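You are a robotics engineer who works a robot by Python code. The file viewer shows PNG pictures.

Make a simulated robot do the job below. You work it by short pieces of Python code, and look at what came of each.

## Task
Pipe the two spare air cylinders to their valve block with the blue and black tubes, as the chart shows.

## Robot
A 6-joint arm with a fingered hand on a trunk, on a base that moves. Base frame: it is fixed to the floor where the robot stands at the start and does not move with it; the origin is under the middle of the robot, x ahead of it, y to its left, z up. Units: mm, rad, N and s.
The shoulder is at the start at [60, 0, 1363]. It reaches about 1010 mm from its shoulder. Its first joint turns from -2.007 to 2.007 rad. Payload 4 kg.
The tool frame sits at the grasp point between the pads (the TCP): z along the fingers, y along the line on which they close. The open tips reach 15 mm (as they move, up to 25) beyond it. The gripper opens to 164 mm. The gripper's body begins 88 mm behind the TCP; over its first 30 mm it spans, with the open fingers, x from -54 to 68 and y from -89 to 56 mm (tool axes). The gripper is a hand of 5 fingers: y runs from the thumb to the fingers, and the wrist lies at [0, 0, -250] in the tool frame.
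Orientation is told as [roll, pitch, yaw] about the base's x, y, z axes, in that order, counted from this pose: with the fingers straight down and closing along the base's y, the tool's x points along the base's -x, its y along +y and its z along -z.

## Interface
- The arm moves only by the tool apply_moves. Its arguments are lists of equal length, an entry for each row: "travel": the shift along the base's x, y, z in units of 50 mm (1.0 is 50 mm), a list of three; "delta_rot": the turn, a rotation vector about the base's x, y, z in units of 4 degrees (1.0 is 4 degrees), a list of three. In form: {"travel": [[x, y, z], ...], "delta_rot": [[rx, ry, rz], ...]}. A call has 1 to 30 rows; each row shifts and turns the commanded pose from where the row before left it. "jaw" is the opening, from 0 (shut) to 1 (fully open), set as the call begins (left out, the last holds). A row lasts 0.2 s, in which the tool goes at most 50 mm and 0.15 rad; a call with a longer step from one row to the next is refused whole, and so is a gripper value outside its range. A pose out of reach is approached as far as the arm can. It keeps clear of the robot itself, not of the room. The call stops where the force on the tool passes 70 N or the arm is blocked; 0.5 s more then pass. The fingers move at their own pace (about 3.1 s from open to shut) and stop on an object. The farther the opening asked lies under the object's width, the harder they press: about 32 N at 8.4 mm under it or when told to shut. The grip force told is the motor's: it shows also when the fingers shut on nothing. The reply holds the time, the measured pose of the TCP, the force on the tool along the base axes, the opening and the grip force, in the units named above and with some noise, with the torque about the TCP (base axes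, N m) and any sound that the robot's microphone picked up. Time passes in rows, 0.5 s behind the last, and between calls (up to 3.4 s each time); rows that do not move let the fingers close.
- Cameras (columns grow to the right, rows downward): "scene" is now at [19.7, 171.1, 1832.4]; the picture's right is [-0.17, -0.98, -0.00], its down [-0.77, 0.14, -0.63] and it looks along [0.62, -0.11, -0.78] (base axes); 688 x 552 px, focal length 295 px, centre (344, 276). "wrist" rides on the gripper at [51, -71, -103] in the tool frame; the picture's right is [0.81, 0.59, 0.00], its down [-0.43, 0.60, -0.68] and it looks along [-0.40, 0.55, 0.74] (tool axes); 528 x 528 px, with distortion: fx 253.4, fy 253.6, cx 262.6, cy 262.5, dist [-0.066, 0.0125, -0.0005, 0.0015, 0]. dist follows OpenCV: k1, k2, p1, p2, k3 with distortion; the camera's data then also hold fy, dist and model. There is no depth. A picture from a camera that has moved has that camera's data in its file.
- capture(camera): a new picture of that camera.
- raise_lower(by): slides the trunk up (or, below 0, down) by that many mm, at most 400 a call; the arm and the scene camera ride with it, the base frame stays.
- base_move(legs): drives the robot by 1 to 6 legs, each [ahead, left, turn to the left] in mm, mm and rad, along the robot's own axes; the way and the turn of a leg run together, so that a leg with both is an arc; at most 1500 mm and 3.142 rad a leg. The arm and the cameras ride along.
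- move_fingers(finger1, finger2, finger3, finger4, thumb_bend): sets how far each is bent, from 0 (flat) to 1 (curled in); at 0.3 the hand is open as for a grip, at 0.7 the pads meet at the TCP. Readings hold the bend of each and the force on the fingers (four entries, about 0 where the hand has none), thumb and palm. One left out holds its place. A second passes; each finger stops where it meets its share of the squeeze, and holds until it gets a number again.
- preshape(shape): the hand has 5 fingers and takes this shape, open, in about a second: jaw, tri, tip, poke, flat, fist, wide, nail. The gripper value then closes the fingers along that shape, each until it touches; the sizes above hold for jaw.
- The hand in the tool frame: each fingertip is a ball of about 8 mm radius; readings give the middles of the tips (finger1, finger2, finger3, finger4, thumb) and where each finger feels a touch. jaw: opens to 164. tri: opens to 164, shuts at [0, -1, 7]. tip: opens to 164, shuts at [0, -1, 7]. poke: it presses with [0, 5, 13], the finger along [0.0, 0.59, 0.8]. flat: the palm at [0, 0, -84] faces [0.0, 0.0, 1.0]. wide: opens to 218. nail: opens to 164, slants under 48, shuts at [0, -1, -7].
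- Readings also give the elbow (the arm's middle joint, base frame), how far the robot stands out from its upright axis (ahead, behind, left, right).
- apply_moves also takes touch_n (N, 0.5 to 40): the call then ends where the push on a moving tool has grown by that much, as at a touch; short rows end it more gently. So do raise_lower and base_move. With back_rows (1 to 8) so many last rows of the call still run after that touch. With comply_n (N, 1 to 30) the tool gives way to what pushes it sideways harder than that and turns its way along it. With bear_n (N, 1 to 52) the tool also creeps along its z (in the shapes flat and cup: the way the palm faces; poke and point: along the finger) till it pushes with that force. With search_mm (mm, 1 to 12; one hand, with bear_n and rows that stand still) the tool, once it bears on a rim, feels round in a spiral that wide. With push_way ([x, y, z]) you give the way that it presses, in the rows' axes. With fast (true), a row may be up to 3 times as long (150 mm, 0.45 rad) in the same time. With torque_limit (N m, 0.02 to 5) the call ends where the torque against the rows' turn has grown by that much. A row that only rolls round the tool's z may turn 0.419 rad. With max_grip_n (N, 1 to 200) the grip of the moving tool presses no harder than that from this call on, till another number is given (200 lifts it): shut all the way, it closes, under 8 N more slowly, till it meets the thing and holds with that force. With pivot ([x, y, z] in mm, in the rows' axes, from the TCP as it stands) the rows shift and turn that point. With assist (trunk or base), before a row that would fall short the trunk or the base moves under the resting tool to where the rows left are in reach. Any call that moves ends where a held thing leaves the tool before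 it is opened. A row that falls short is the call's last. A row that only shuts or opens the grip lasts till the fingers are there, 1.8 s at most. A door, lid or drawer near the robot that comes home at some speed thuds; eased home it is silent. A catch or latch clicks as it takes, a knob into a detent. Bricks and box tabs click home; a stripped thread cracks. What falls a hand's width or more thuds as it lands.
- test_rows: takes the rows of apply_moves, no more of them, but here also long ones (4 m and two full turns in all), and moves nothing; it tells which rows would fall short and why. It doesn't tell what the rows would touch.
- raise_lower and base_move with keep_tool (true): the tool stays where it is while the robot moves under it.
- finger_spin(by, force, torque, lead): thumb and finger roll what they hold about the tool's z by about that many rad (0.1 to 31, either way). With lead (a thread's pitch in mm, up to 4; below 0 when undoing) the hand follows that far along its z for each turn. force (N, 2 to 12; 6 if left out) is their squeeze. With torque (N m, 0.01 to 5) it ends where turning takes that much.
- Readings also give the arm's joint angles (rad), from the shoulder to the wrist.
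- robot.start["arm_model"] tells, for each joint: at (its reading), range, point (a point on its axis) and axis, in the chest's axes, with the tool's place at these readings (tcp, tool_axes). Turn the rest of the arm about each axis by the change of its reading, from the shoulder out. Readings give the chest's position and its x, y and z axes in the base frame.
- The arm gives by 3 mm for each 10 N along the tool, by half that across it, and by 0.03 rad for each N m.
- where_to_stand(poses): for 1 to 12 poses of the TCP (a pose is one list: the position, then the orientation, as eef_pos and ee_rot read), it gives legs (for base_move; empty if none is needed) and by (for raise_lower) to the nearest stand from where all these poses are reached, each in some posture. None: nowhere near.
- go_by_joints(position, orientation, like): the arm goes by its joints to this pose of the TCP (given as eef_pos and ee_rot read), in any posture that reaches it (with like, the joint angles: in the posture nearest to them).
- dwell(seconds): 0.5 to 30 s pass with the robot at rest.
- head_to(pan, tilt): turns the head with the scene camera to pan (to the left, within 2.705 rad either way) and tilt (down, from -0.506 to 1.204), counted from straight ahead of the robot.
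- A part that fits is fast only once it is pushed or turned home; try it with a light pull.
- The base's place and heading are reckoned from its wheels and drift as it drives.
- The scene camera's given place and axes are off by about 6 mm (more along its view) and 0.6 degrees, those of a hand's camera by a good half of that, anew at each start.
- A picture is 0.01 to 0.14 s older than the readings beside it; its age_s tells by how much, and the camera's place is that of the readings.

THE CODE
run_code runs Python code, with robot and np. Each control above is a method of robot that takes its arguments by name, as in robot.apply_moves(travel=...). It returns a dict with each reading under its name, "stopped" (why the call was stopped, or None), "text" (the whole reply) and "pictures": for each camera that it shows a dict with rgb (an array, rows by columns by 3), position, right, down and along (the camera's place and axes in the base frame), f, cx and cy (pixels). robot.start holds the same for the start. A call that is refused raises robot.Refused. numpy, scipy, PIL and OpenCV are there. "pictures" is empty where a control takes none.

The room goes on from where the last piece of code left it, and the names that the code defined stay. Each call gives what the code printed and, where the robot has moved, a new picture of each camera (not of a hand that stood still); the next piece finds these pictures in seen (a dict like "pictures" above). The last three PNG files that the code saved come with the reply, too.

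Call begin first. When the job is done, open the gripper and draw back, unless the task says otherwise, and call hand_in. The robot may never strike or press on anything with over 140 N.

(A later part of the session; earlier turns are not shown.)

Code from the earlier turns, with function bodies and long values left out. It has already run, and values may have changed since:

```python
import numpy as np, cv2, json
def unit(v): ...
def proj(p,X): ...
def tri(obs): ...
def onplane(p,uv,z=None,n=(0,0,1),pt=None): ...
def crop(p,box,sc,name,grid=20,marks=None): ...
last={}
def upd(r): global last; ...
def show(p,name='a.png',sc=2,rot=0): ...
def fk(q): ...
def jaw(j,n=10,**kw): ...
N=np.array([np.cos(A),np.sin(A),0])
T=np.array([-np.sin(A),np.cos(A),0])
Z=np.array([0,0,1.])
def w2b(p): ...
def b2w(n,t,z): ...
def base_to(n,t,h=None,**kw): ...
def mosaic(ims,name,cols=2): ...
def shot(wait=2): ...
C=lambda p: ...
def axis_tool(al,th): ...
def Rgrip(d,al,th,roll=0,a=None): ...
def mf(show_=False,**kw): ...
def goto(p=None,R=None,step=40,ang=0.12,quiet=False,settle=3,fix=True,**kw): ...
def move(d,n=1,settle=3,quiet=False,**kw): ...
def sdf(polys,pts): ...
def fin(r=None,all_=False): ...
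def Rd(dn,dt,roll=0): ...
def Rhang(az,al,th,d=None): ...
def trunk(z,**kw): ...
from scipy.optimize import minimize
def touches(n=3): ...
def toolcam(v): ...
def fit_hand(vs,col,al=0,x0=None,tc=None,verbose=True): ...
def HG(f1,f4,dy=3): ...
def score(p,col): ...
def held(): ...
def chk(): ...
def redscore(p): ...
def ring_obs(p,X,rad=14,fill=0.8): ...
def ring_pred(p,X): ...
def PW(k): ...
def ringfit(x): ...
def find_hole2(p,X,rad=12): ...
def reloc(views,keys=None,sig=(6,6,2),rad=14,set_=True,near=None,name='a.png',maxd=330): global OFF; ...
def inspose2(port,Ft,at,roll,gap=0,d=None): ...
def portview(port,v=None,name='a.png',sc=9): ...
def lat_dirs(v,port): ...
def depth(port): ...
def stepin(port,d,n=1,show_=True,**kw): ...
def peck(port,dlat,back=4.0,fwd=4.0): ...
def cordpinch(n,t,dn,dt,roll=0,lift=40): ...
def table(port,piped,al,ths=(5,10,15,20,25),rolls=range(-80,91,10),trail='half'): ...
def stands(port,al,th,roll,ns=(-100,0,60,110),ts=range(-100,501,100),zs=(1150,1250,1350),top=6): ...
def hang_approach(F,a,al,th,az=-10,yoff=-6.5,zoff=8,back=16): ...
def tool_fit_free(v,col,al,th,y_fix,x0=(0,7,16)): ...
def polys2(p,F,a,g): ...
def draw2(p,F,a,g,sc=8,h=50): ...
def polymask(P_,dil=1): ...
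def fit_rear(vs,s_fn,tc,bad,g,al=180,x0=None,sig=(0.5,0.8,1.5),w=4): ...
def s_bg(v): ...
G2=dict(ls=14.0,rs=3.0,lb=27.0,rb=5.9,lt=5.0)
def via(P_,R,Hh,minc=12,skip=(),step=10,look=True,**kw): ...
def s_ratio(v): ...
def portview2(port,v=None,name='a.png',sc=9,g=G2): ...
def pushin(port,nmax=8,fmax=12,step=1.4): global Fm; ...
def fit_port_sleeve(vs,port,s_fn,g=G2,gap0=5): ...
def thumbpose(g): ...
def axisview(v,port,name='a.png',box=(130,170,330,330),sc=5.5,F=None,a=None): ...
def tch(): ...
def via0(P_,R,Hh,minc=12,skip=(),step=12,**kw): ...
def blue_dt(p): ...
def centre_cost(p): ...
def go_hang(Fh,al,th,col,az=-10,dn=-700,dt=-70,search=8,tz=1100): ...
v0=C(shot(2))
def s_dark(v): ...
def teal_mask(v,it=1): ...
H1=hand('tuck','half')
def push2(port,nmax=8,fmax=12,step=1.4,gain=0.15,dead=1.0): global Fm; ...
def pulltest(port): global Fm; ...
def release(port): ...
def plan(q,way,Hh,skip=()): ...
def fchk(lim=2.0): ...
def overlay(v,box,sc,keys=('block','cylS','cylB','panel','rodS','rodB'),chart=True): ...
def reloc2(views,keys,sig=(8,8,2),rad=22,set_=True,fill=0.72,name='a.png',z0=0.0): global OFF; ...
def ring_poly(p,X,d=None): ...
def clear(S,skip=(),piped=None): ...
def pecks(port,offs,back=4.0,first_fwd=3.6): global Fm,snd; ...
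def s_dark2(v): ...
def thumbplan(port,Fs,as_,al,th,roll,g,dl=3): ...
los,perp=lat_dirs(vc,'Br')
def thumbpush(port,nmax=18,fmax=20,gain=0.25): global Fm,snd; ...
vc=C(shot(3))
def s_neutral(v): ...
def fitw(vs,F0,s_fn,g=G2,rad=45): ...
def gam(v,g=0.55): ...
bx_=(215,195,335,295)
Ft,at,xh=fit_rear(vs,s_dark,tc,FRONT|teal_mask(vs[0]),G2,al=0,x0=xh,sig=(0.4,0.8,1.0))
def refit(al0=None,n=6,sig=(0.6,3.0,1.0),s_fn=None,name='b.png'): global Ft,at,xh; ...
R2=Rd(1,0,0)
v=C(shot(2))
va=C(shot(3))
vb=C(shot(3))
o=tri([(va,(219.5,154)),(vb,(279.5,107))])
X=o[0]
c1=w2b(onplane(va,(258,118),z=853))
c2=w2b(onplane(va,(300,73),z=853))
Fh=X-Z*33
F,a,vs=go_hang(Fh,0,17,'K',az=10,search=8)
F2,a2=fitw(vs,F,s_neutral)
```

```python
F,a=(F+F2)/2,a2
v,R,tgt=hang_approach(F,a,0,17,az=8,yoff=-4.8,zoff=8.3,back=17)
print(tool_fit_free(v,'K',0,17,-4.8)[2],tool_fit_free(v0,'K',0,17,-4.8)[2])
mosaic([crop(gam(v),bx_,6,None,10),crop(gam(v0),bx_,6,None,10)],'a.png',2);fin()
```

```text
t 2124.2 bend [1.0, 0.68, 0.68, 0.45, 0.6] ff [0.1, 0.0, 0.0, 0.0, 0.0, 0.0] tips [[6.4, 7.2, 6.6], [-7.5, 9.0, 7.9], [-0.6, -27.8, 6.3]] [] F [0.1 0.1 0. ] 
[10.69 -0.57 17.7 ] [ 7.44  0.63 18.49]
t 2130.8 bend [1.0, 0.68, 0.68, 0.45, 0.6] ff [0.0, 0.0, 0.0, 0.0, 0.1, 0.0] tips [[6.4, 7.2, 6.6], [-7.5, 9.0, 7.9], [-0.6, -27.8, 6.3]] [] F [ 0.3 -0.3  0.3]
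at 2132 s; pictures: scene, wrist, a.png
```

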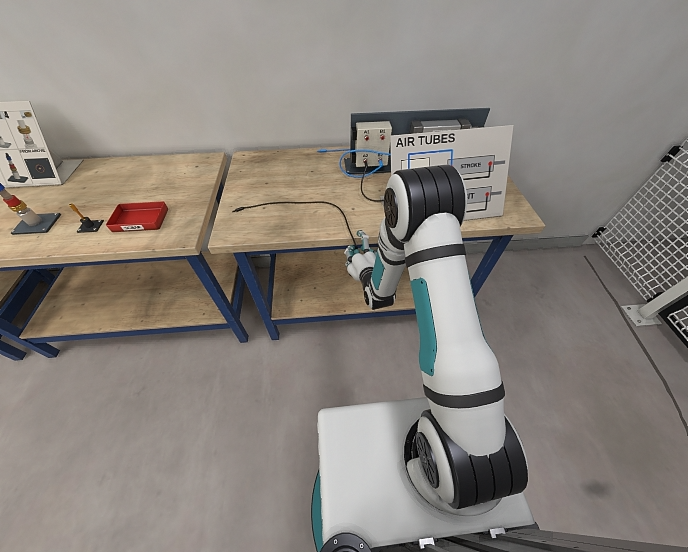

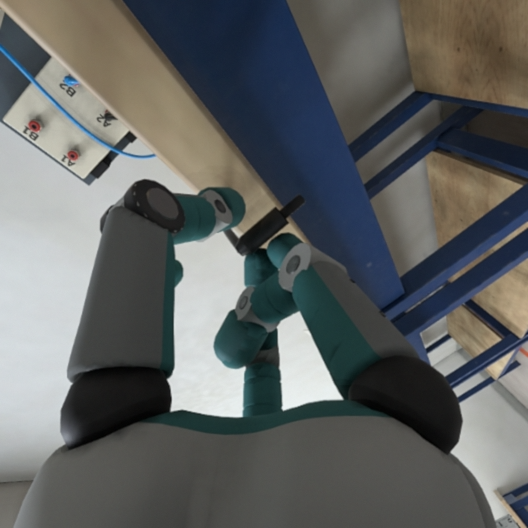

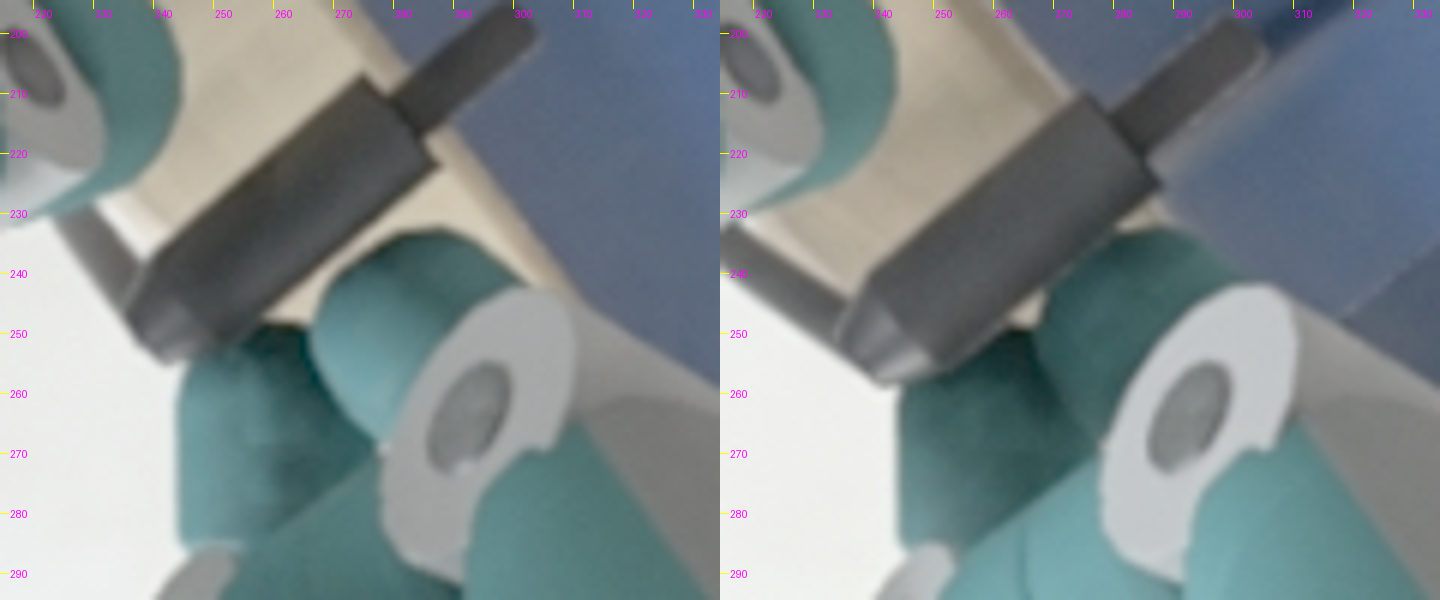

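```python
def tfit(v,s_fn=s_neutral,yfix=-4.8,th=17,x0=(8,0,17.5)):
    p=toolcam(v);s=s_fn(v);bad=FRONT0|(teal_mask(v)&(v['rgb'][...,1]>40)) if 'FRONT0' in globals() else teal_mask(v)
    def un(x):
        a=axis_tool(x[1],th);return np.array([0,yfix,x[0]])+a*x[2],a
    x=np.array(x0,float);uv=proj(p,un(x)[0]-un(x)[1]*6);yy,xx=np.mgrid[0:528,0:528];m=(np.hypot(xx-uv[0],yy-uv[1])<48)&~bad
    pts=np.c_[xx[m],yy[m]].astype(float);s=s[m]
    def cost(x):
        F,a=un(x);m=1/(1+np.exp(np.clip(sdf(polys2(p,F,a,G2)[:3],pts)/0.4,-30,30)));return (m*(1-2*s)).sum()
    for it in range(2): x=minimize(cost,x,method='Nelder-Mead',options=dict(initial_simplex=np.vstack([x,x+np.diag([2,3,2])]),xatol=0.02,fatol=0.05)).x
    return x
print('v0',tfit(v0).round(1),'now',tfit(v).round(1))
ims=[crop(gam(v),bx_,4,None,10)]
for i in range(4):
    move(-R[:,1]*0.7,1,quiet=True);v=C(shot(2));print(tfit(v).round(1),(R.T@(v['tp']-tgt)).round(1));ims.append(crop(gam(v),bx_,4,None,10))
ims.append(crop(gam(v0),bx_,4,None,10))
mosaic(ims,'a.png',3)
```

```text
v0 [ 7.3  0.3 17.6] now [10.7 -0.4 17.1]
[10.6 -0.  17.2] [-1.  -1.  -1.6]
[10.8 -2.3 16.8] [ 0.1 -1.1  0. ]
[10.6 -0.9 17.1] [-0.4 -1.1 -1.7]
[10.  -1.9 17.2] [-0.1 -2.1 -0.2]
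at 2143 s; pictures: scene, wrist, a.png
```

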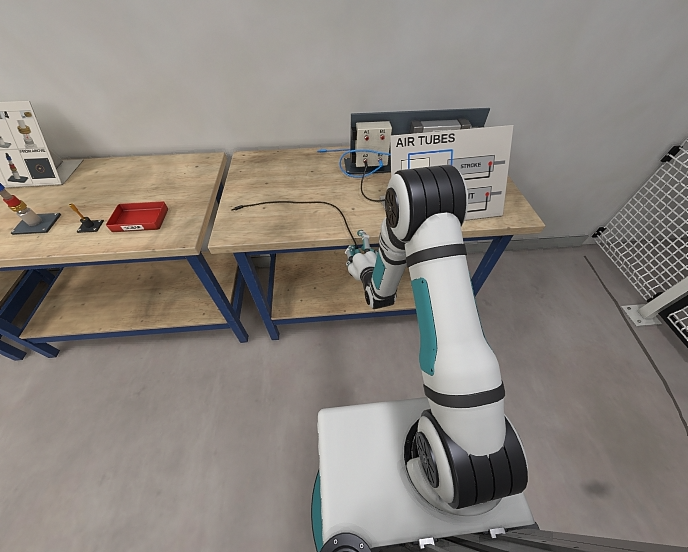

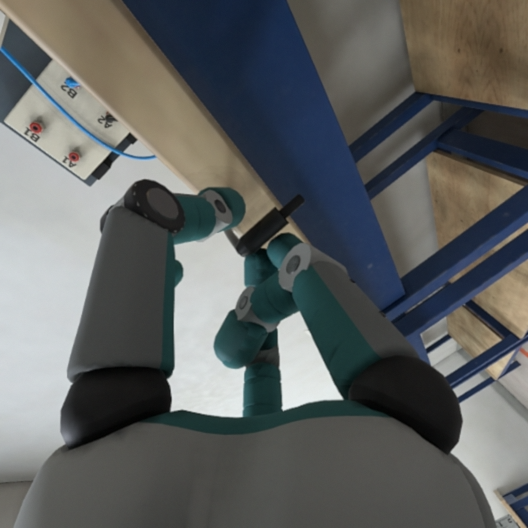

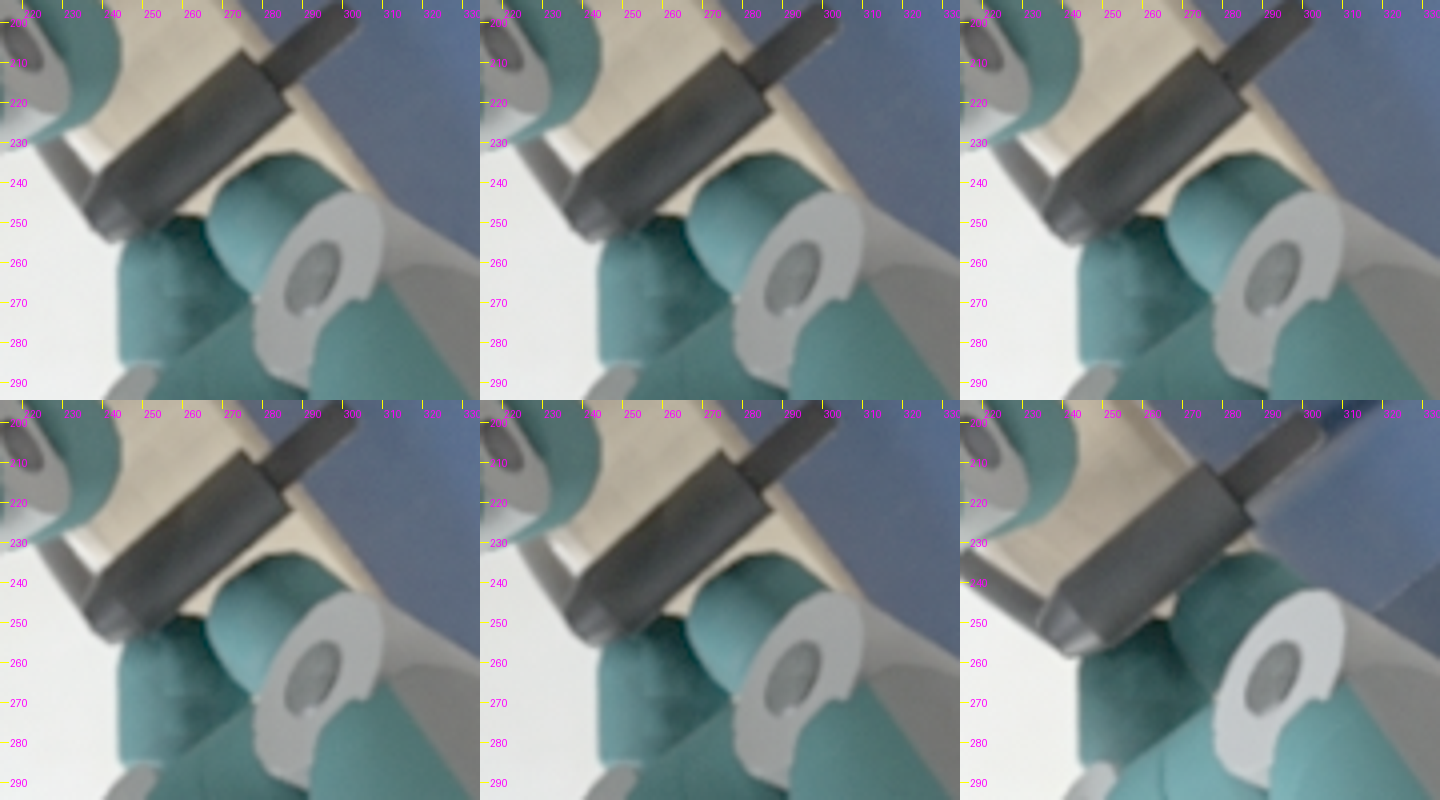

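```python
b_=unit(R[:,2]*[1,1,0]);ims=[]
for d in (R[:,1]*4.0,b_*2.0,-R[:,1]*1.5,-R[:,1]*1.2):
    move(d,2,quiet=True);v=C(shot(3));print(tfit(v).round(1),(R.T@(v['tp']-tgt)).round(1));ims.append(crop(gam(v),bx_,4,None,10))
ims.append(crop(gam(v0),bx_,4,None,10))
mosaic(ims,'a.png',3)
```

```text
[14.8  0.7 15.9] [ 0.1  1.1 -2. ]
[13.6  0.6 16.1] [-0.5  1.5  1.8]
[ 8.7  0.3 17. ] [ 0.3 -0.7  1.4]
[ 7.4  0.5 17.3] [-1.5 -1.5  2.1]
at 2151 s; pictures: scene, wrist, a.png
```

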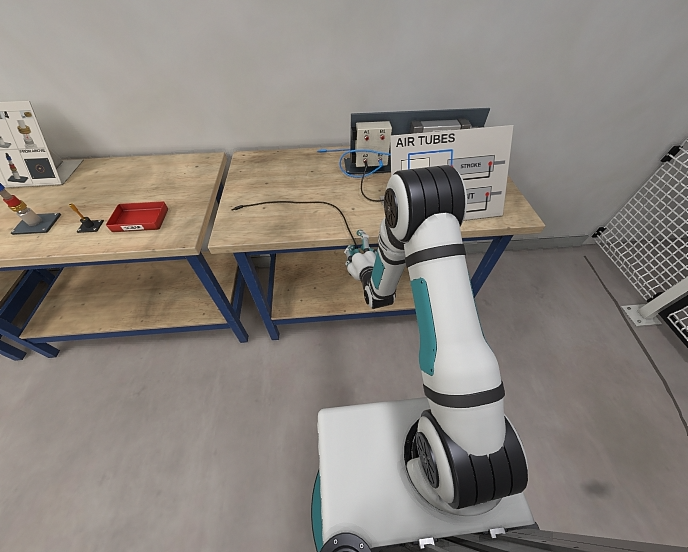

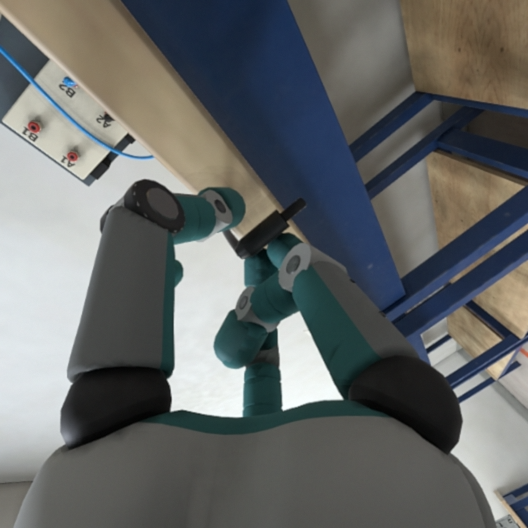

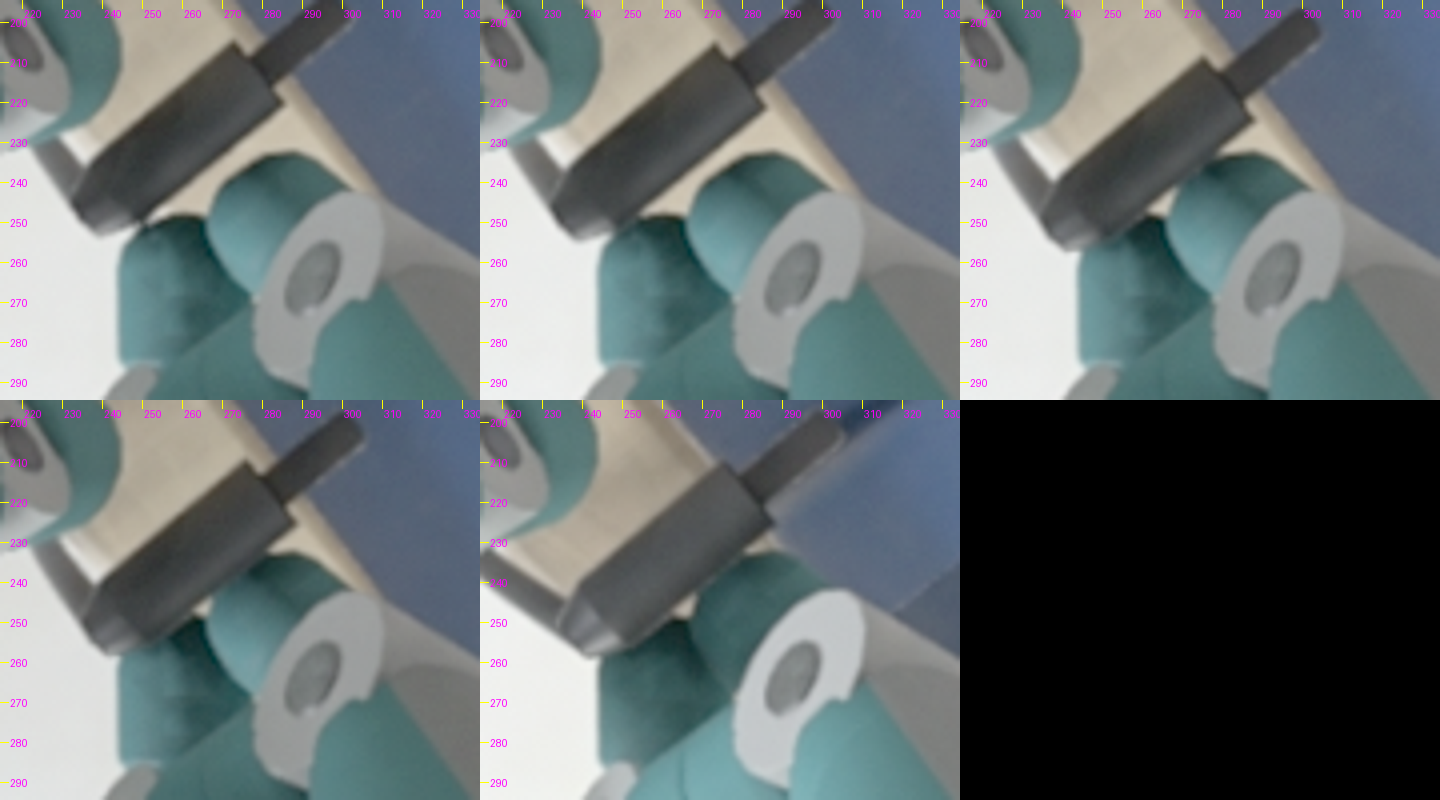

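```python
for i in range(3): mf(thumb_bend=0.70);fin()
def hfit(v,x0=(6.5,0,17),yfix=2.3): return tfit(v,yfix=yfix,x0=x0)
ims=[]
for i in range(4):
    v=C(shot(1));print(last['clock'],hfit(v).round(2),[last['finger forces'][i] for i in (1,2,4)]);ims.append(crop(gam(v),bx_,4,None,10))
    upd(robot.dwell(seconds=6))
print(touches(6).round(1))
mosaic(ims,'a.png',2)
```

```text
t 2152.3 bend [1.0, 0.66, 0.66, 0.45, 0.7] ff [0.1, 6.3, 6.1, 0.1, 10.5, 0.0] tips [[7.4, 12.0, 8.5], [-7.2, 12.2, 7.8], [0.3, -10.6, 8.5]] ['touch: [-, [6.3, 7.2, 9.4], [-5.9, 8.1, 8.7], -, [-0.6, -5.9, 7.8]]'] F [-0.  -0.1 -0.2] 
t 2153.2 bend [1.0, 0.67, 0.66, 0.45, 0.7] ff [0.1, 7.4, 7.3, 0.0, 13.6, 0.0] tips [[7.4, 12.0, 8.5], [-7.2, 12.2, 7.8], [-0.1, -9.8, 7.4]] ['touch: [-, [6.4, 7.1, 8.0], [-6.0, 7.0, 7.7], -, [0.6, -4.9, 6.2]]'] F [ 0.2 -0.5 -0.1] 
t 2154.1 bend [1.0, 0.67, 0.66, 0.45, 0.7] ff [0.0, 7.5, 7.3, 0.0, 13.6, 0.0] tips [[7.4, 12.0, 8.5], [-7.2, 12.2, 7.8], [-0.1, -9.8, 7.4]] ['touch: [-, [6.4, 6.4, 7.2], [-5.9, 7.5, 6.3], -, [-0.3, -5.4, 7.1]]'] F [ 0.2  0.  -0.2] 
2154.4 [ 4.93 -7.62 17.79] [7.3, 7.4, 13.6]
2160.7 [ 5.85 -6.29 17.52] [7.3, 7.3, 13.7]
2167.0 [ 7.86 -3.41 17.22] [7.4, 7.3, 13.5]
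2173.3 [ 6.45 -5.53 17.37] [7.4, 7.3, 13.6]
[[ 6.   7.1  7.9]
 [-6.1  6.6  7. ]
 [ 0.  -4.9  7. ]]
at 2182 s; pictures: scene, wrist, a.png
```

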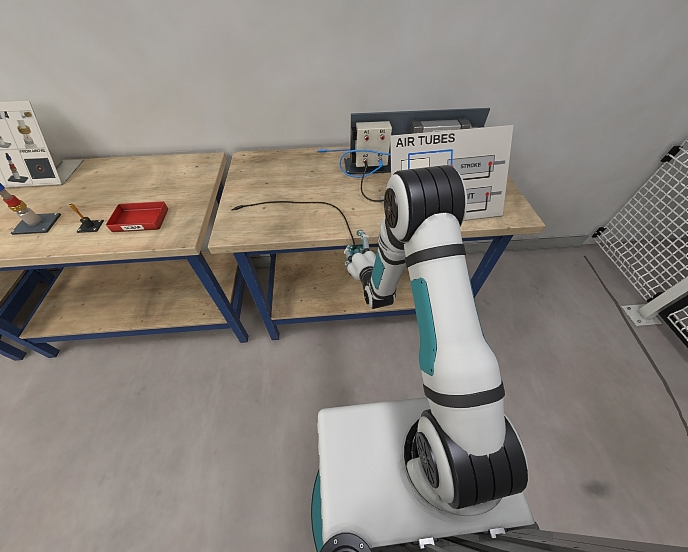

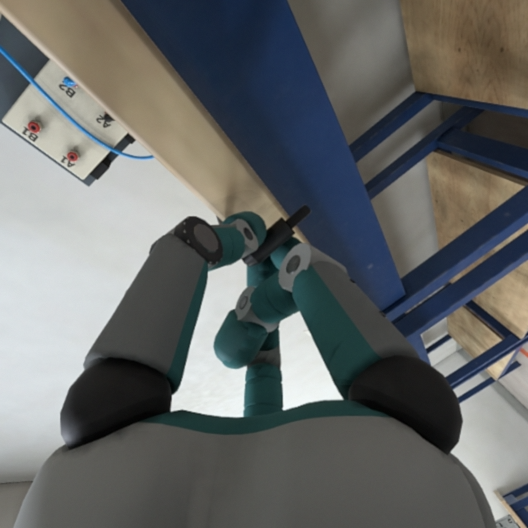

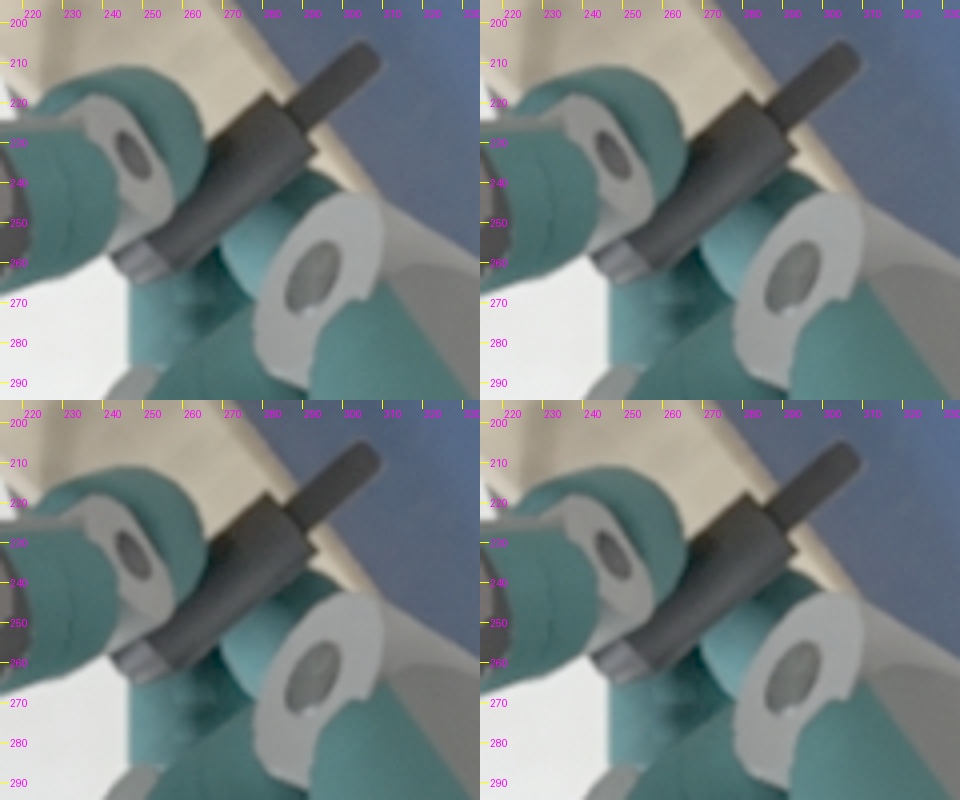

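```python
move(Z*150,15,quiet=True);fchk()
Rh=Rhang(-10,0,17)
via(b2w(440,30,1000),Rh,H1,step=15,look=False);print(tch())
trunk(1230,keep_tool=True);fchk()
via(b2w(540,50,1010),Rh,H1,step=15,look=False)
base_to(-150,100,keep_tool=True);fchk();trunk(1300,keep_tool=True);fchk();print(tch())
via(b2w(570,50,1020),Rhang(0,0,17),H1,step=15,look=False)
xh=np.array([1.2,7,0,17,17]);refit(None,8,sig=(0.4,1.0,1.0),name='a.png');fin()
```

```text
q [-0.37  0.65  0.    1.8   0.84 -0.73 -2.09] margin 0.33 jump 0.06 [('table', 125.6), ('chart2', 161.6), ('chart1', 184.0)]
[None, [6.1, 7.1, 7.7], [-6.0, 6.8, 7.4], None, [0.2, -4.6, 7.3]]
  q [-0.34  1.09  0.    1.31  0.84 -0.68 -2.12] margin 0.55 jump 0.03 [('table', 119.5), ('chart2', 178.9), ('chart1', 211.7)]
base (array([-151.34,  104.83]), 0.11) None tcp [ 535.33   53.38 1008.7 ]
[None, [5.3, 6.0, 8.8], [-5.3, 7.0, 7.1], None, [0.3, -5.0, 6.7]]
  q [ 0.13  0.92  0.    2.01 -0.15 -1.07 -1.54] margin 0.25 jump 0.02 [('table', 121.3), ('chart2', 148.6), ('sol1', 193.0)]
prior [ 1.   7.2 -1.2] fit y,z,al,th,s [ 1.3  7.2 -1.1 20.3 17.6] -1005.5
t 2209.9 bend [1.0, 0.67, 0.66, 0.45, 0.7] ff [0.0, 7.7, 7.6, 0.1, 13.1, 0.0] tips [[7.4, 12.0, 8.5], [-8.4, 12.2, 8.3], [-0.1, -9.8, 7.4]] ['touch: [-, [6.0, 6.1, 7.4], [-6.0, 7.2, 6.9], -, [-0.8, -4.9, 7.2]]'] F [0.4 0.4 0.1]
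at 2210 s; pictures: scene, wrist, a.png
```

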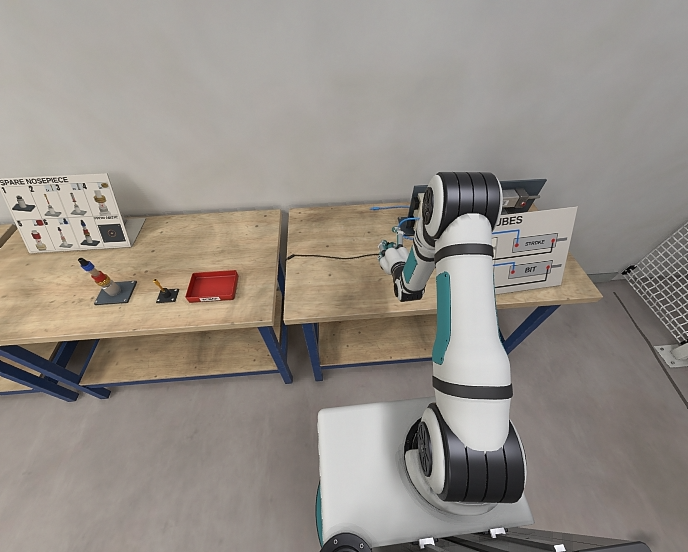

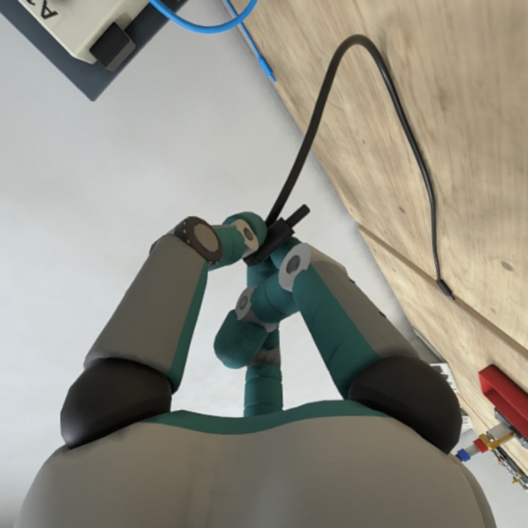

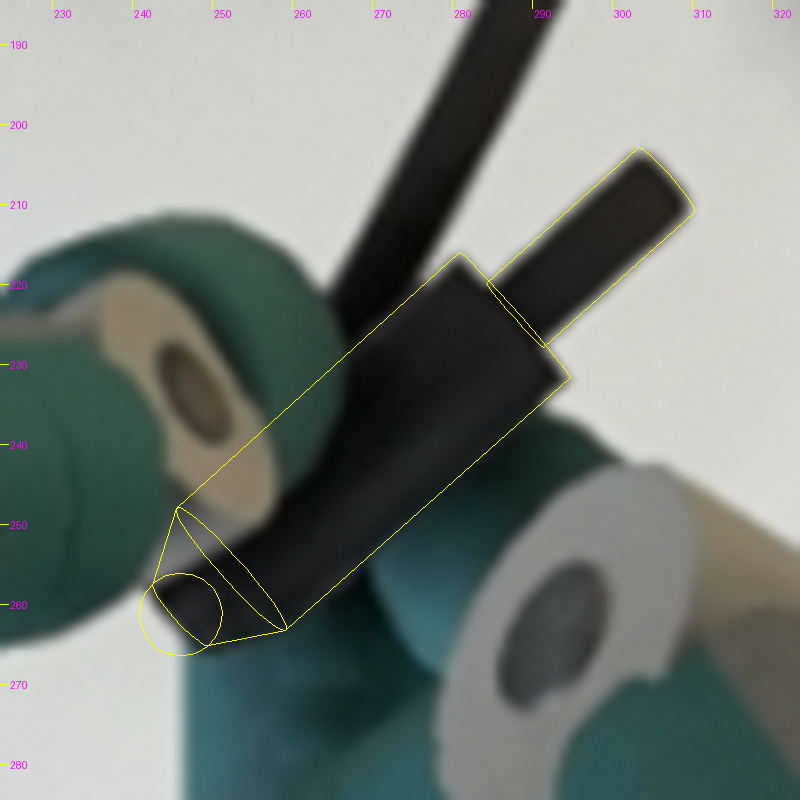

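```python
refit(-1.8,4,sig=(0.4,1.0,0.4),name=None)
OFF=np.array([-13.,-8,0])
pI,RI=inspose2('B1',Ft,at,28,gap=22)
via(b2w(630,0,1030),RI,H1,step=10,look=False,ang=0.08);fin()
base_to(-100,0,keep_tool=True);fchk();trunk(1330,keep_tool=True);fchk();fin()
va=via(b2w(650,-70,1040),RI,H1)
vb=via(b2w(660,-135,1030),RI,H1);fin()
mosaic([overlay(va,(130,60,430,360),2.5),overlay(vb,(130,60,430,360),2.5)],'a.png',2)
```

```text
prior [ 1.1  7.2 -1.8] fit y,z,al,th,s [ 1.4  7.3 -1.7 19.3 17.6] -997.0
  q [-0.01  0.94  0.    1.35  2.32 -0.65 -1.  ] margin 0.3 jump 0.19 [('table', 100.6), ('sol1', 127.3), ('block', 131.7)]
t 2222.3 bend [1.0, 0.67, 0.66, 0.45, 0.69] ff [0.0, 7.7, 7.2, 0.1, 13.8, 0.0] tips [[7.4, 12.0, 8.5], [-8.4, 12.2, 8.3], [-0.1, -9.8, 7.4]] ['touch: [-, [5.1, 6.7, 8.7], [-6.7, 6.2, 7.2], -, [-0.2, -4.8, 7.9]]'] F [ 0.  -0.2  0.4] 
base (array([-103.24,    1.05]), 0.114) None tcp [ 630.12   -0.86 1029.1 ]
t 2226.5 bend [1.0, 0.67, 0.66, 0.45, 0.69] ff [0.0, 7.6, 7.2, 0.1, 13.8, 0.1] tips [[7.4, 12.0, 8.5], [-8.4, 12.2, 8.3], [-0.1, -9.8, 7.4]] ['touch: [-, [6.1, 7.2, 9.2], [-7.2, 7.1, 7.0], -, [-0.5, -4.5, 6.7]]'] F [ 0.   0.3 -0.4] 
  q [-0.06  0.91  0.    1.47  2.22 -0.62 -0.83] margin 0.64 jump 0.01 [('A1', 79.6), ('block', 80.4), ('sol1', 84.0)]
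  q [ 0.04  0.95  0.    1.43  2.22 -0.57 -0.92] margin 0.64 jump 0.01 [('chart2', 50.6), ('A1', 53.4), ('B1', 67.1)]
t 2233.2 bend [1.0, 0.67, 0.66, 0.45, 0.69] ff [0.1, 7.6, 7.2, 0.0, 14.0, 0.0] tips [[7.4, 12.0, 8.5], [-8.4, 12.2, 8.3], [-0.1, -9.8, 7.4]] ['touch: [-, [5.8, 6.3, 8.7], [-6.5, 7.0, 6.7], -, [0.5, -4.4, 6.1]]'] F [-0.3  0.1 -0.2]
at 2233 s; pictures: scene, wrist, a.png
```

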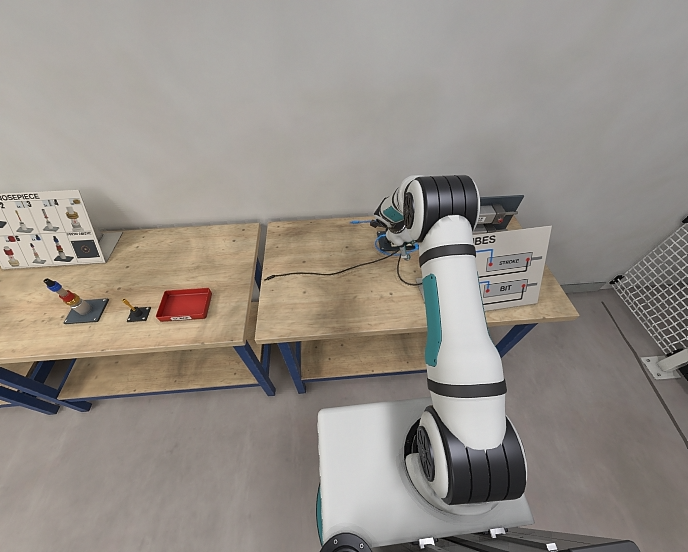

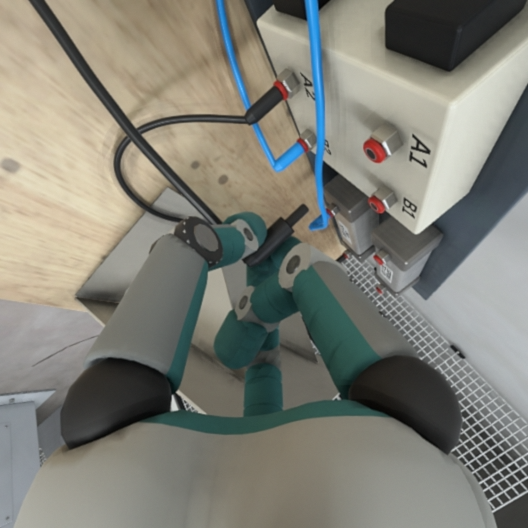

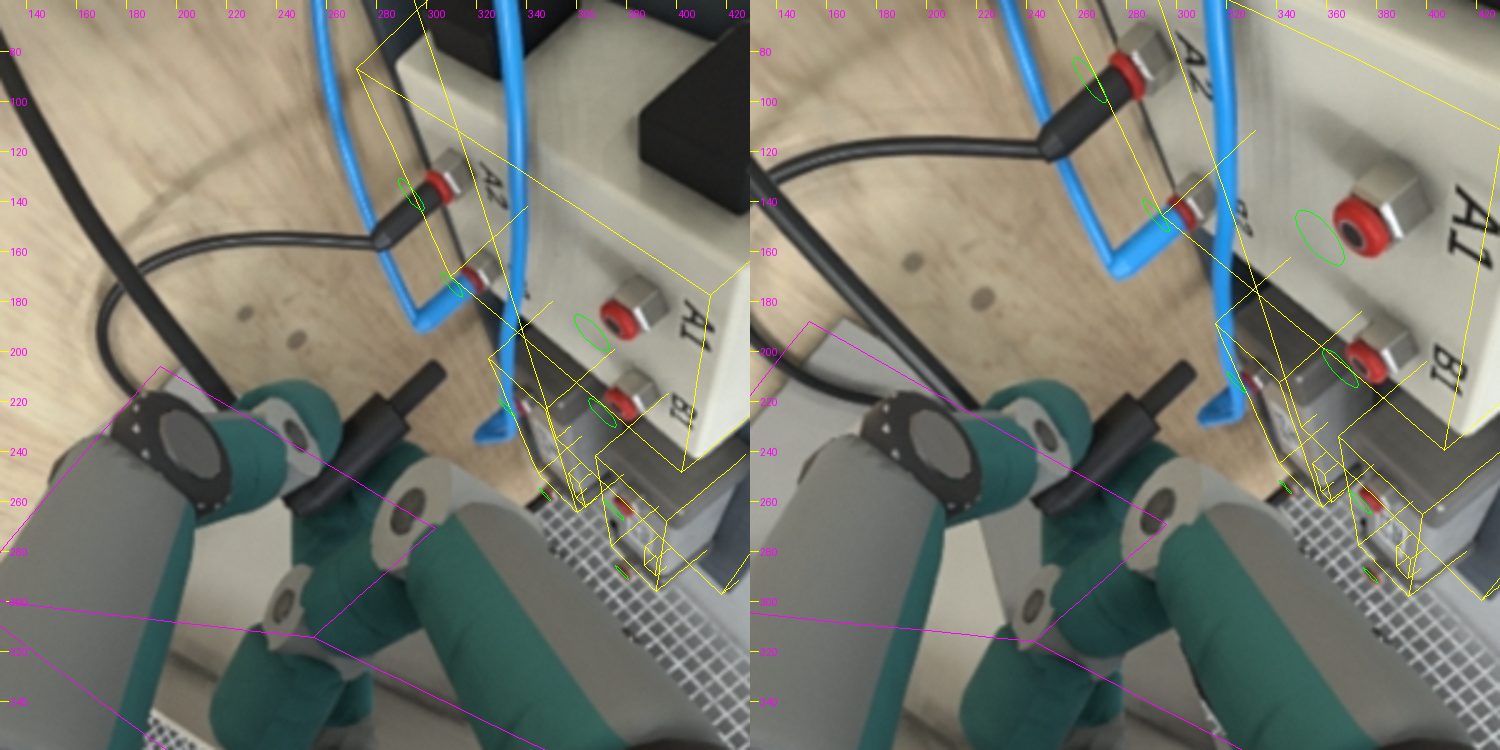

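```python
OFF=np.array([-1.,-8,0])
vc=via(b2w(668,-170,1030),Rgrip(N,0,0,5,a=at),H1,skip=('B1',))
vd=via(b2w(668,-160,1035),Rgrip(N,0,0,50,a=at),H1,skip=('B1',))
reloc([va,vb,vc,vd],keys=['A1','B1'],sig=(8,8,2),rad=14,name='b.png')
reloc2([va,vb,vc,vd],['A1','B1'],set_=False,fill=0.65,rad=14)
```

```text
q [ 0.24  0.96  0.    1.32  3.14 -0.51 -1.79] margin -0.28 jump 0.07 [('chart2', 17.4), ('A1', 63.5), ('block', 71.8)]
Traceback (most recent call last):
  File "code239", line 2, in <module>
    vc=via(b2w(668,-170,1030),Rgrip(N,0,0,5,a=at),H1,skip=('B1',))
  File "code111", line 3, in via
    assert c_>minc and m_>0.03,(c_,m_)
           ^^^^^^^^^^^^^^^^^^^
AssertionError: (np.float64(17.44056766341842), np.float64(-0.2751117097626925))
at 2233 s; pictures: none, as the robot has not moved
```

```python
vc=via(b2w(672,-172,1028),Rgrip(N,0,0,18,a=at),H1,skip=('B1',))
vd=via(b2w(668,-150,1035),Rgrip(N,0,0,52,a=at),H1,skip=('B1',))
reloc([va,vb,vc,vd],keys=['A1','B1'],sig=(8,8,2),rad=14,name='b.png')
reloc2([va,vb,vc,vd],['A1','B1'],set_=False,fill=0.65,rad=14)
```

```text
q [ 0.16  0.97  0.    1.35  2.62 -0.49 -1.33] margin 0.24 jump 0.03 [('chart2', 23.3), ('A1', 61.5), ('block', 67.8)]
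  q [-0.05  1.09  0.    1.34  1.78 -0.89 -0.63] margin 0.25 jump 0.09 [('chart2', 23.2), ('A1', 60.2), ('block', 67.9)]
offset [ -2.7 -14.5   0.1] sd [0.6 1.2 0.8] [(0, 'A1', [-0.5, 0.7]), (1, 'A1', [-1.3, -0.4]), (1, 'B1', [0.2, -1.7]), (2, 'A1', [-0.3, 1.5]), (2, 'B1', [0.6, -2.3]), (3, 'A1', [1.6, 1.5])]
offset [ -1.8 -15.8  -0.3] sd [0.6 1.1 0.6] [(0, 'A1', 0.87, [-1.1, 1.6]), (0, 'B1', 1.05, [0.4, -0.5]), (1, 'A1', 1.0, [-1.9, 0.7]), (1, 'B1', 1.05, [0.3, -1.9]), (2, 'A1', 1.01, [-1.2, 0.8]), (2, 'B1', 1.01, [1.0, -2.3]), (3, 'A1', 1.0, [0.5, 2.1]), (3, 'B1', 0.95, [2.4, -0.5])]
at 2238 s; pictures: scene, wrist, b.png, a.png
```

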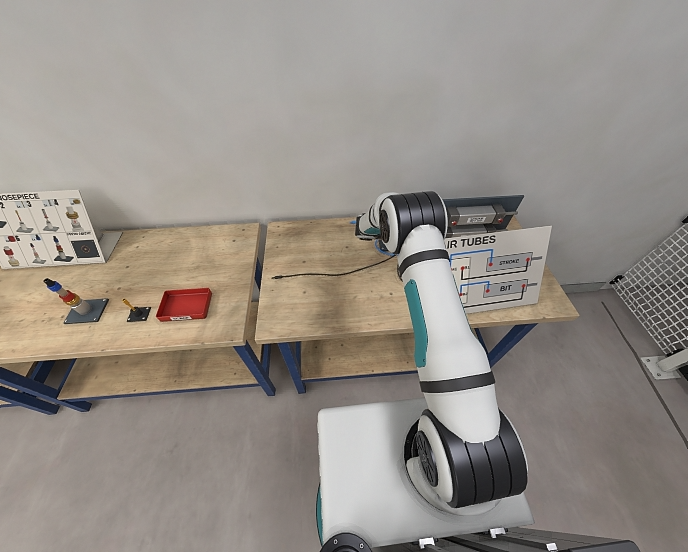

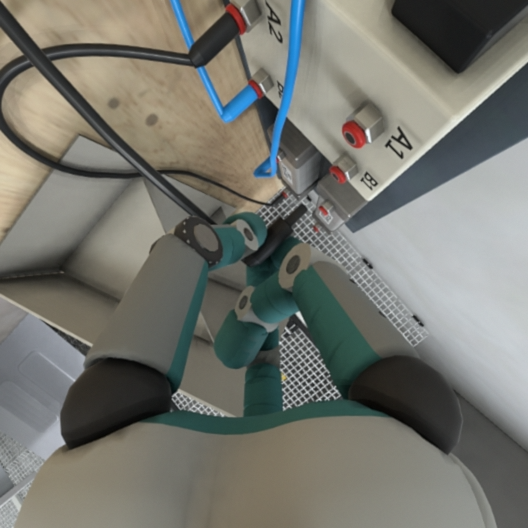

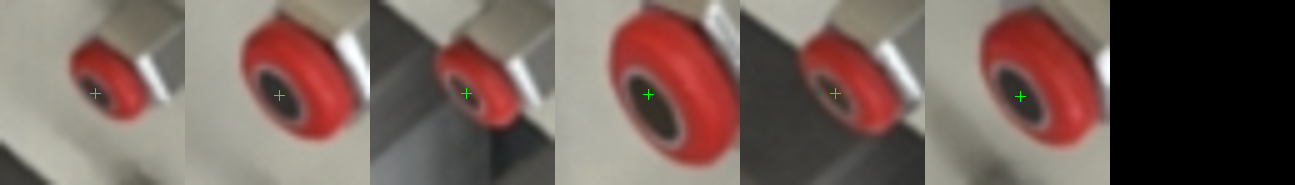

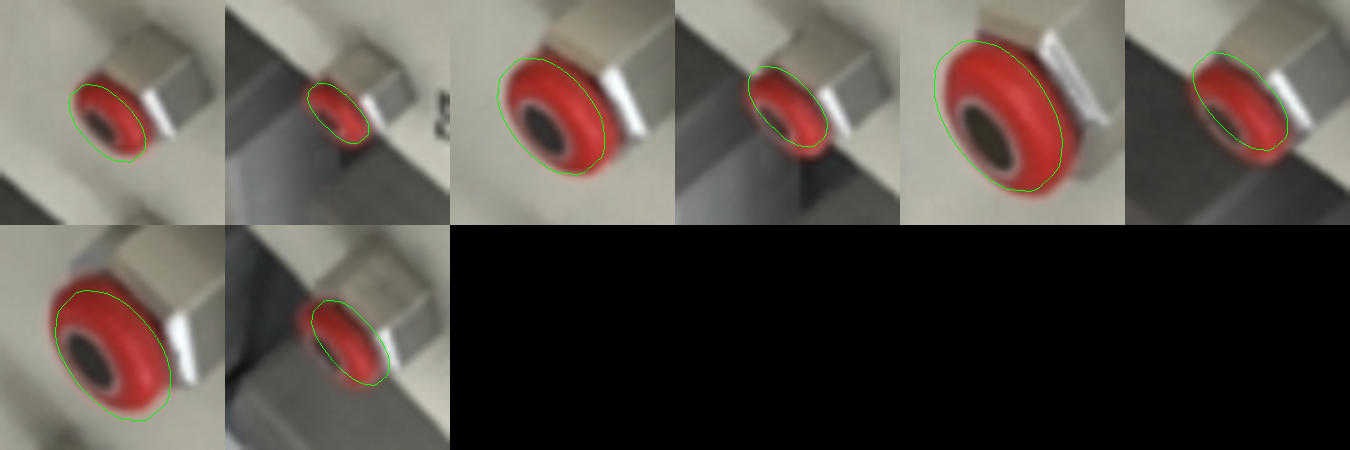

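```python
port='B1'
reloc([va,vb,vc,vd],keys=['B1'],sig=(2,2,2),rad=10,name=None)
pI,RI=inspose2(port,Ft,at,30,gap=24)
via(pI-N*12+T*15+Z*6,RI,H1,skip=(port,),look=False)
ve=via(pI,RI,H1,skip=(port,),step=5)
reloc([vb,vc,vd,ve],keys=['B1'],sig=(2,2,2),rad=10,name=None)
v,im=portview2(port,ve);los,perp=lat_dirs(v,port);print(w2b(los),w2b(perp),depth(port));fin()
```

```text
Traceback (most recent call last):
  File "code241", line 2, in <module>
    reloc([va,vb,vc,vd],keys=['B1'],sig=(2,2,2),rad=10,name=None)
    ~~~~~^^^^^^^^^^^^^^^^^^^^^^^^^^^^^^^^^^^^^^^^^^^^^^^^^^^^^^^^
  File "code77", line 29, in reloc
    s=least_squares(f,OFF+0.01,jac=lambda x:np.array([(f(x+e*0.3)-f(x-e*0.3))/0.6 for e in np.eye(3)]).T,loss='soft_l1',f_scale=1.5)
  File "code77", line 28, in f
    def f(x): return np.r_[np.concatenate([(proj(p,b2w(*(PB[k]+x)))-uv)/w for p,k,uv,_,w in ob]),(x-OFF)/np.array(sig)]
                           ~~~~~~~~~~~~~~^^^^^^^^^^^^^^^^^^^^^^^^^^^^^^^^^^^^^^^^^^^^^^^^^^^^^^^
ValueError: need at least one array to concatenate
at 2238 s; pictures: none, as the robot has not moved
```

```python
reloc2([va,vb,vc,vd],['B1'],sig=(2,2,2),fill=0.65,rad=14,name=None)
pI,RI=inspose2(port,Ft,at,30,gap=24)
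via(pI-N*12+T*15+Z*6,RI,H1,skip=(port,),look=False)
ve=via(pI,RI,H1,skip=(port,),step=5)
reloc2([vb,vc,vd,ve],['B1'],sig=(2,2,2),fill=0.65,rad=14,name='b.png')
v,im=portview2(port,ve);los,perp=lat_dirs(v,port);print(w2b(los),w2b(perp),depth(port));fin()
```

```text
offset [ -2.8 -16.6  -0.3] sd [0.6 1.7 0.8] [(0, 'B1', 1.05, [-0.4, 0.4]), (1, 'B1', 1.05, [-0.7, -0.6]), (2, 'B1', 1.01, [0.0, -0.5]), (3, 'B1', 0.95, [1.3, 0.6])]
  q [ 0.11  1.02  0.    1.29  2.25 -0.59 -1.04] margin 0.52 jump 0.05 [('chart2', 42.0), ('A1', 48.4), ('block', 52.2)]
  q [ 0.13  1.07  0.    1.21  2.28 -0.59 -1.1 ] margin 0.58 jump 0.01 [('A1', 40.2), ('block', 40.2), ('chart2', 42.2)]
offset [ -3.1 -17.2  -0.6] sd [0.6 1.4 0.8] [(0, 'B1', 1.08, [-1.3, -0.2]), (1, 'B1', 1.04, [-0.6, 0.1]), (2, 'B1', 0.98, [0.6, 0.9]), (3, 'B1', 0.89, [1.7, -0.7])]
[ 0.   -0.86 -0.51] [-0.    0.51 -0.86] [-10.83  -0.26   0.26]
t 2244.5 bend [1.0, 0.67, 0.66, 0.45, 0.69] ff [0.1, 7.3, 7.1, 0.1, 13.7, 0.0] tips [[7.4, 12.0, 8.5], [-8.4, 11.2, 7.4], [-0.1, -9.8, 7.4]] ['touch: [-, [5.7, 7.8, 8.2], [-6.9, 6.6, 6.6], -, [0.1, -4.5, 7.5]]'] F [-0.1 -0.2 -0.2]
at 2245 s; pictures: scene, wrist, b.png, a.png
```

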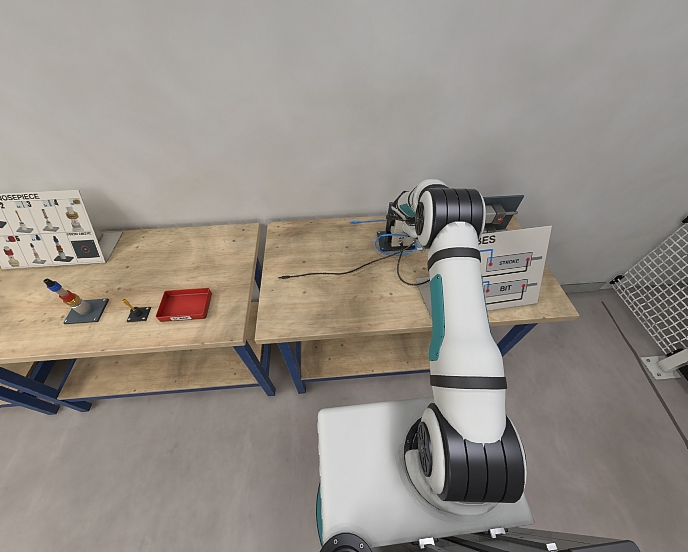

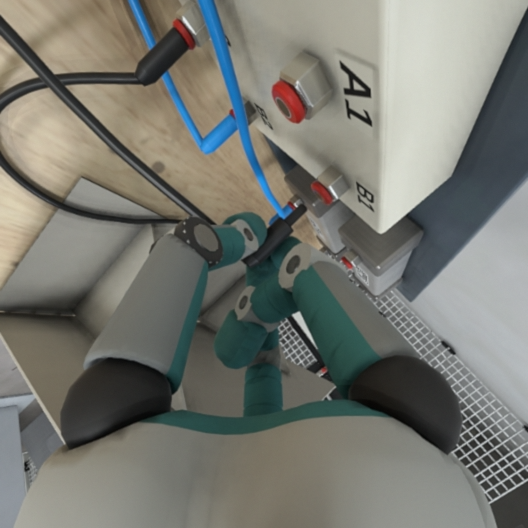

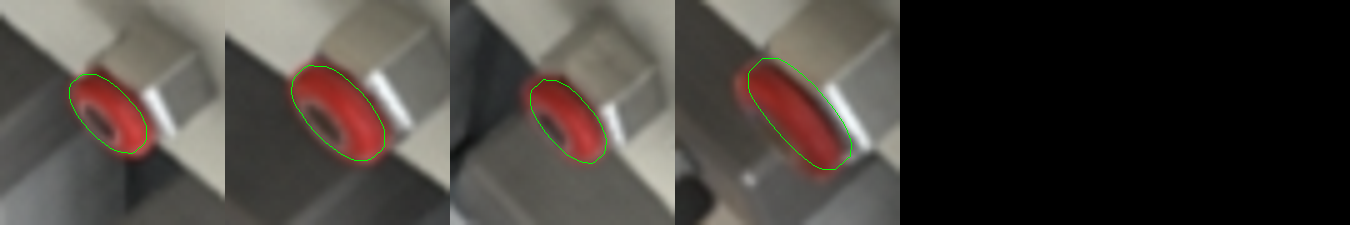

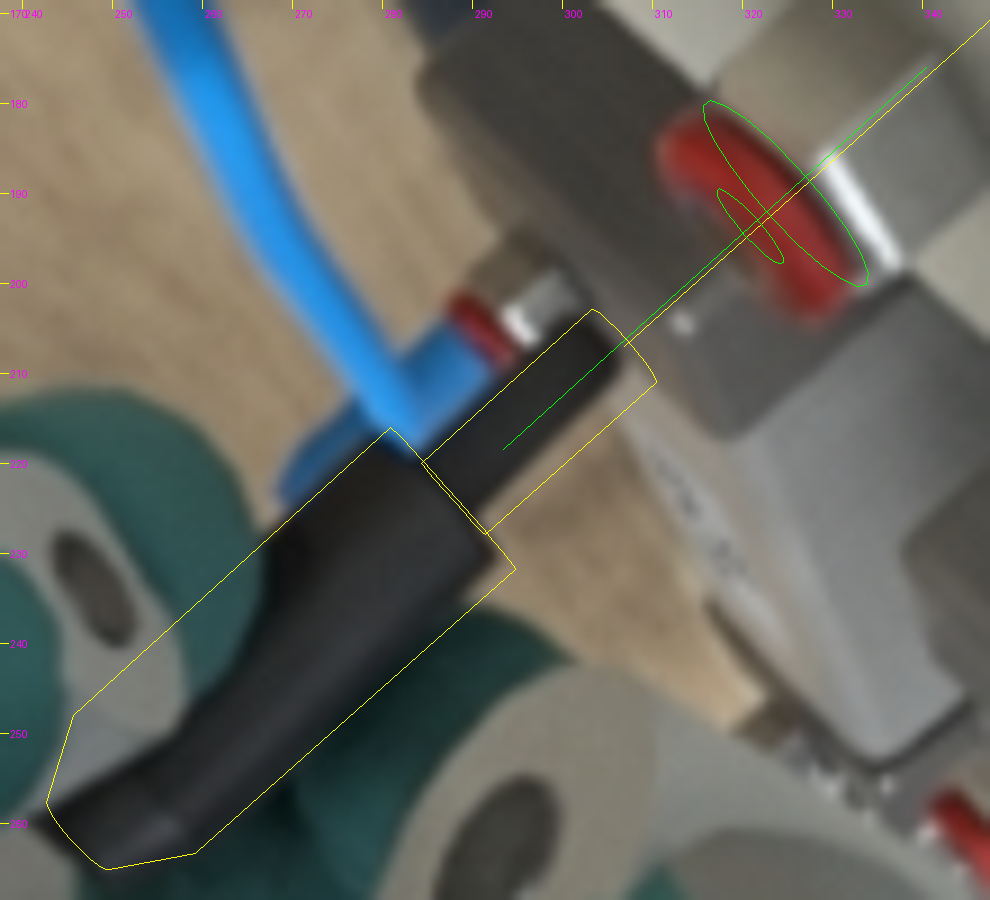

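```python
def s_dark3(v):
    im=v['rgb'].astype(float);return np.clip((85-im.max(2))/40,0,1)*np.clip((14-abs(im[...,1]-im[...,0]))/7,0,1)
refit(-2,3,sig=(0.4,1.5,0.6),s_fn=s_dark3,name=None)
pI,RI=inspose2(port,Ft,at,30,gap=20)
ve=via(pI-N*0.8,RI,H1,skip=(port,),step=3)
v,im=portview2(port,ve);los,perp=lat_dirs(v,port);print(depth(port));fin()
```

```text
prior [ 1.1  7.6 -2. ] fit y,z,al,th,s [ 1.9  3.4 -2.2 34.9 18.2] -659.4
  q [ 0.17  1.    0.    1.45  1.45 -0.31 -0.29] margin 0.58 jump 0.09 [('chart2', 18.8), ('block', 36.5), ('A1', 40.8)]
[-6.76 -0.62 -0.47]
t 2248.5 bend [1.0, 0.67, 0.66, 0.45, 0.69] ff [0.0, 7.2, 7.1, 0.0, 13.7, 0.0] tips [[7.4, 12.0, 8.5], [-8.4, 11.2, 7.4], [-0.1, -9.8, 7.4]] ['touch: [-, [6.1, 7.3, 8.5], [-7.1, 7.1, 6.9], -, [-0.7, -5.0, 6.8]]'] F [-0.5  0.3  0.3]
at 2249 s; pictures: scene, wrist, a.png
```

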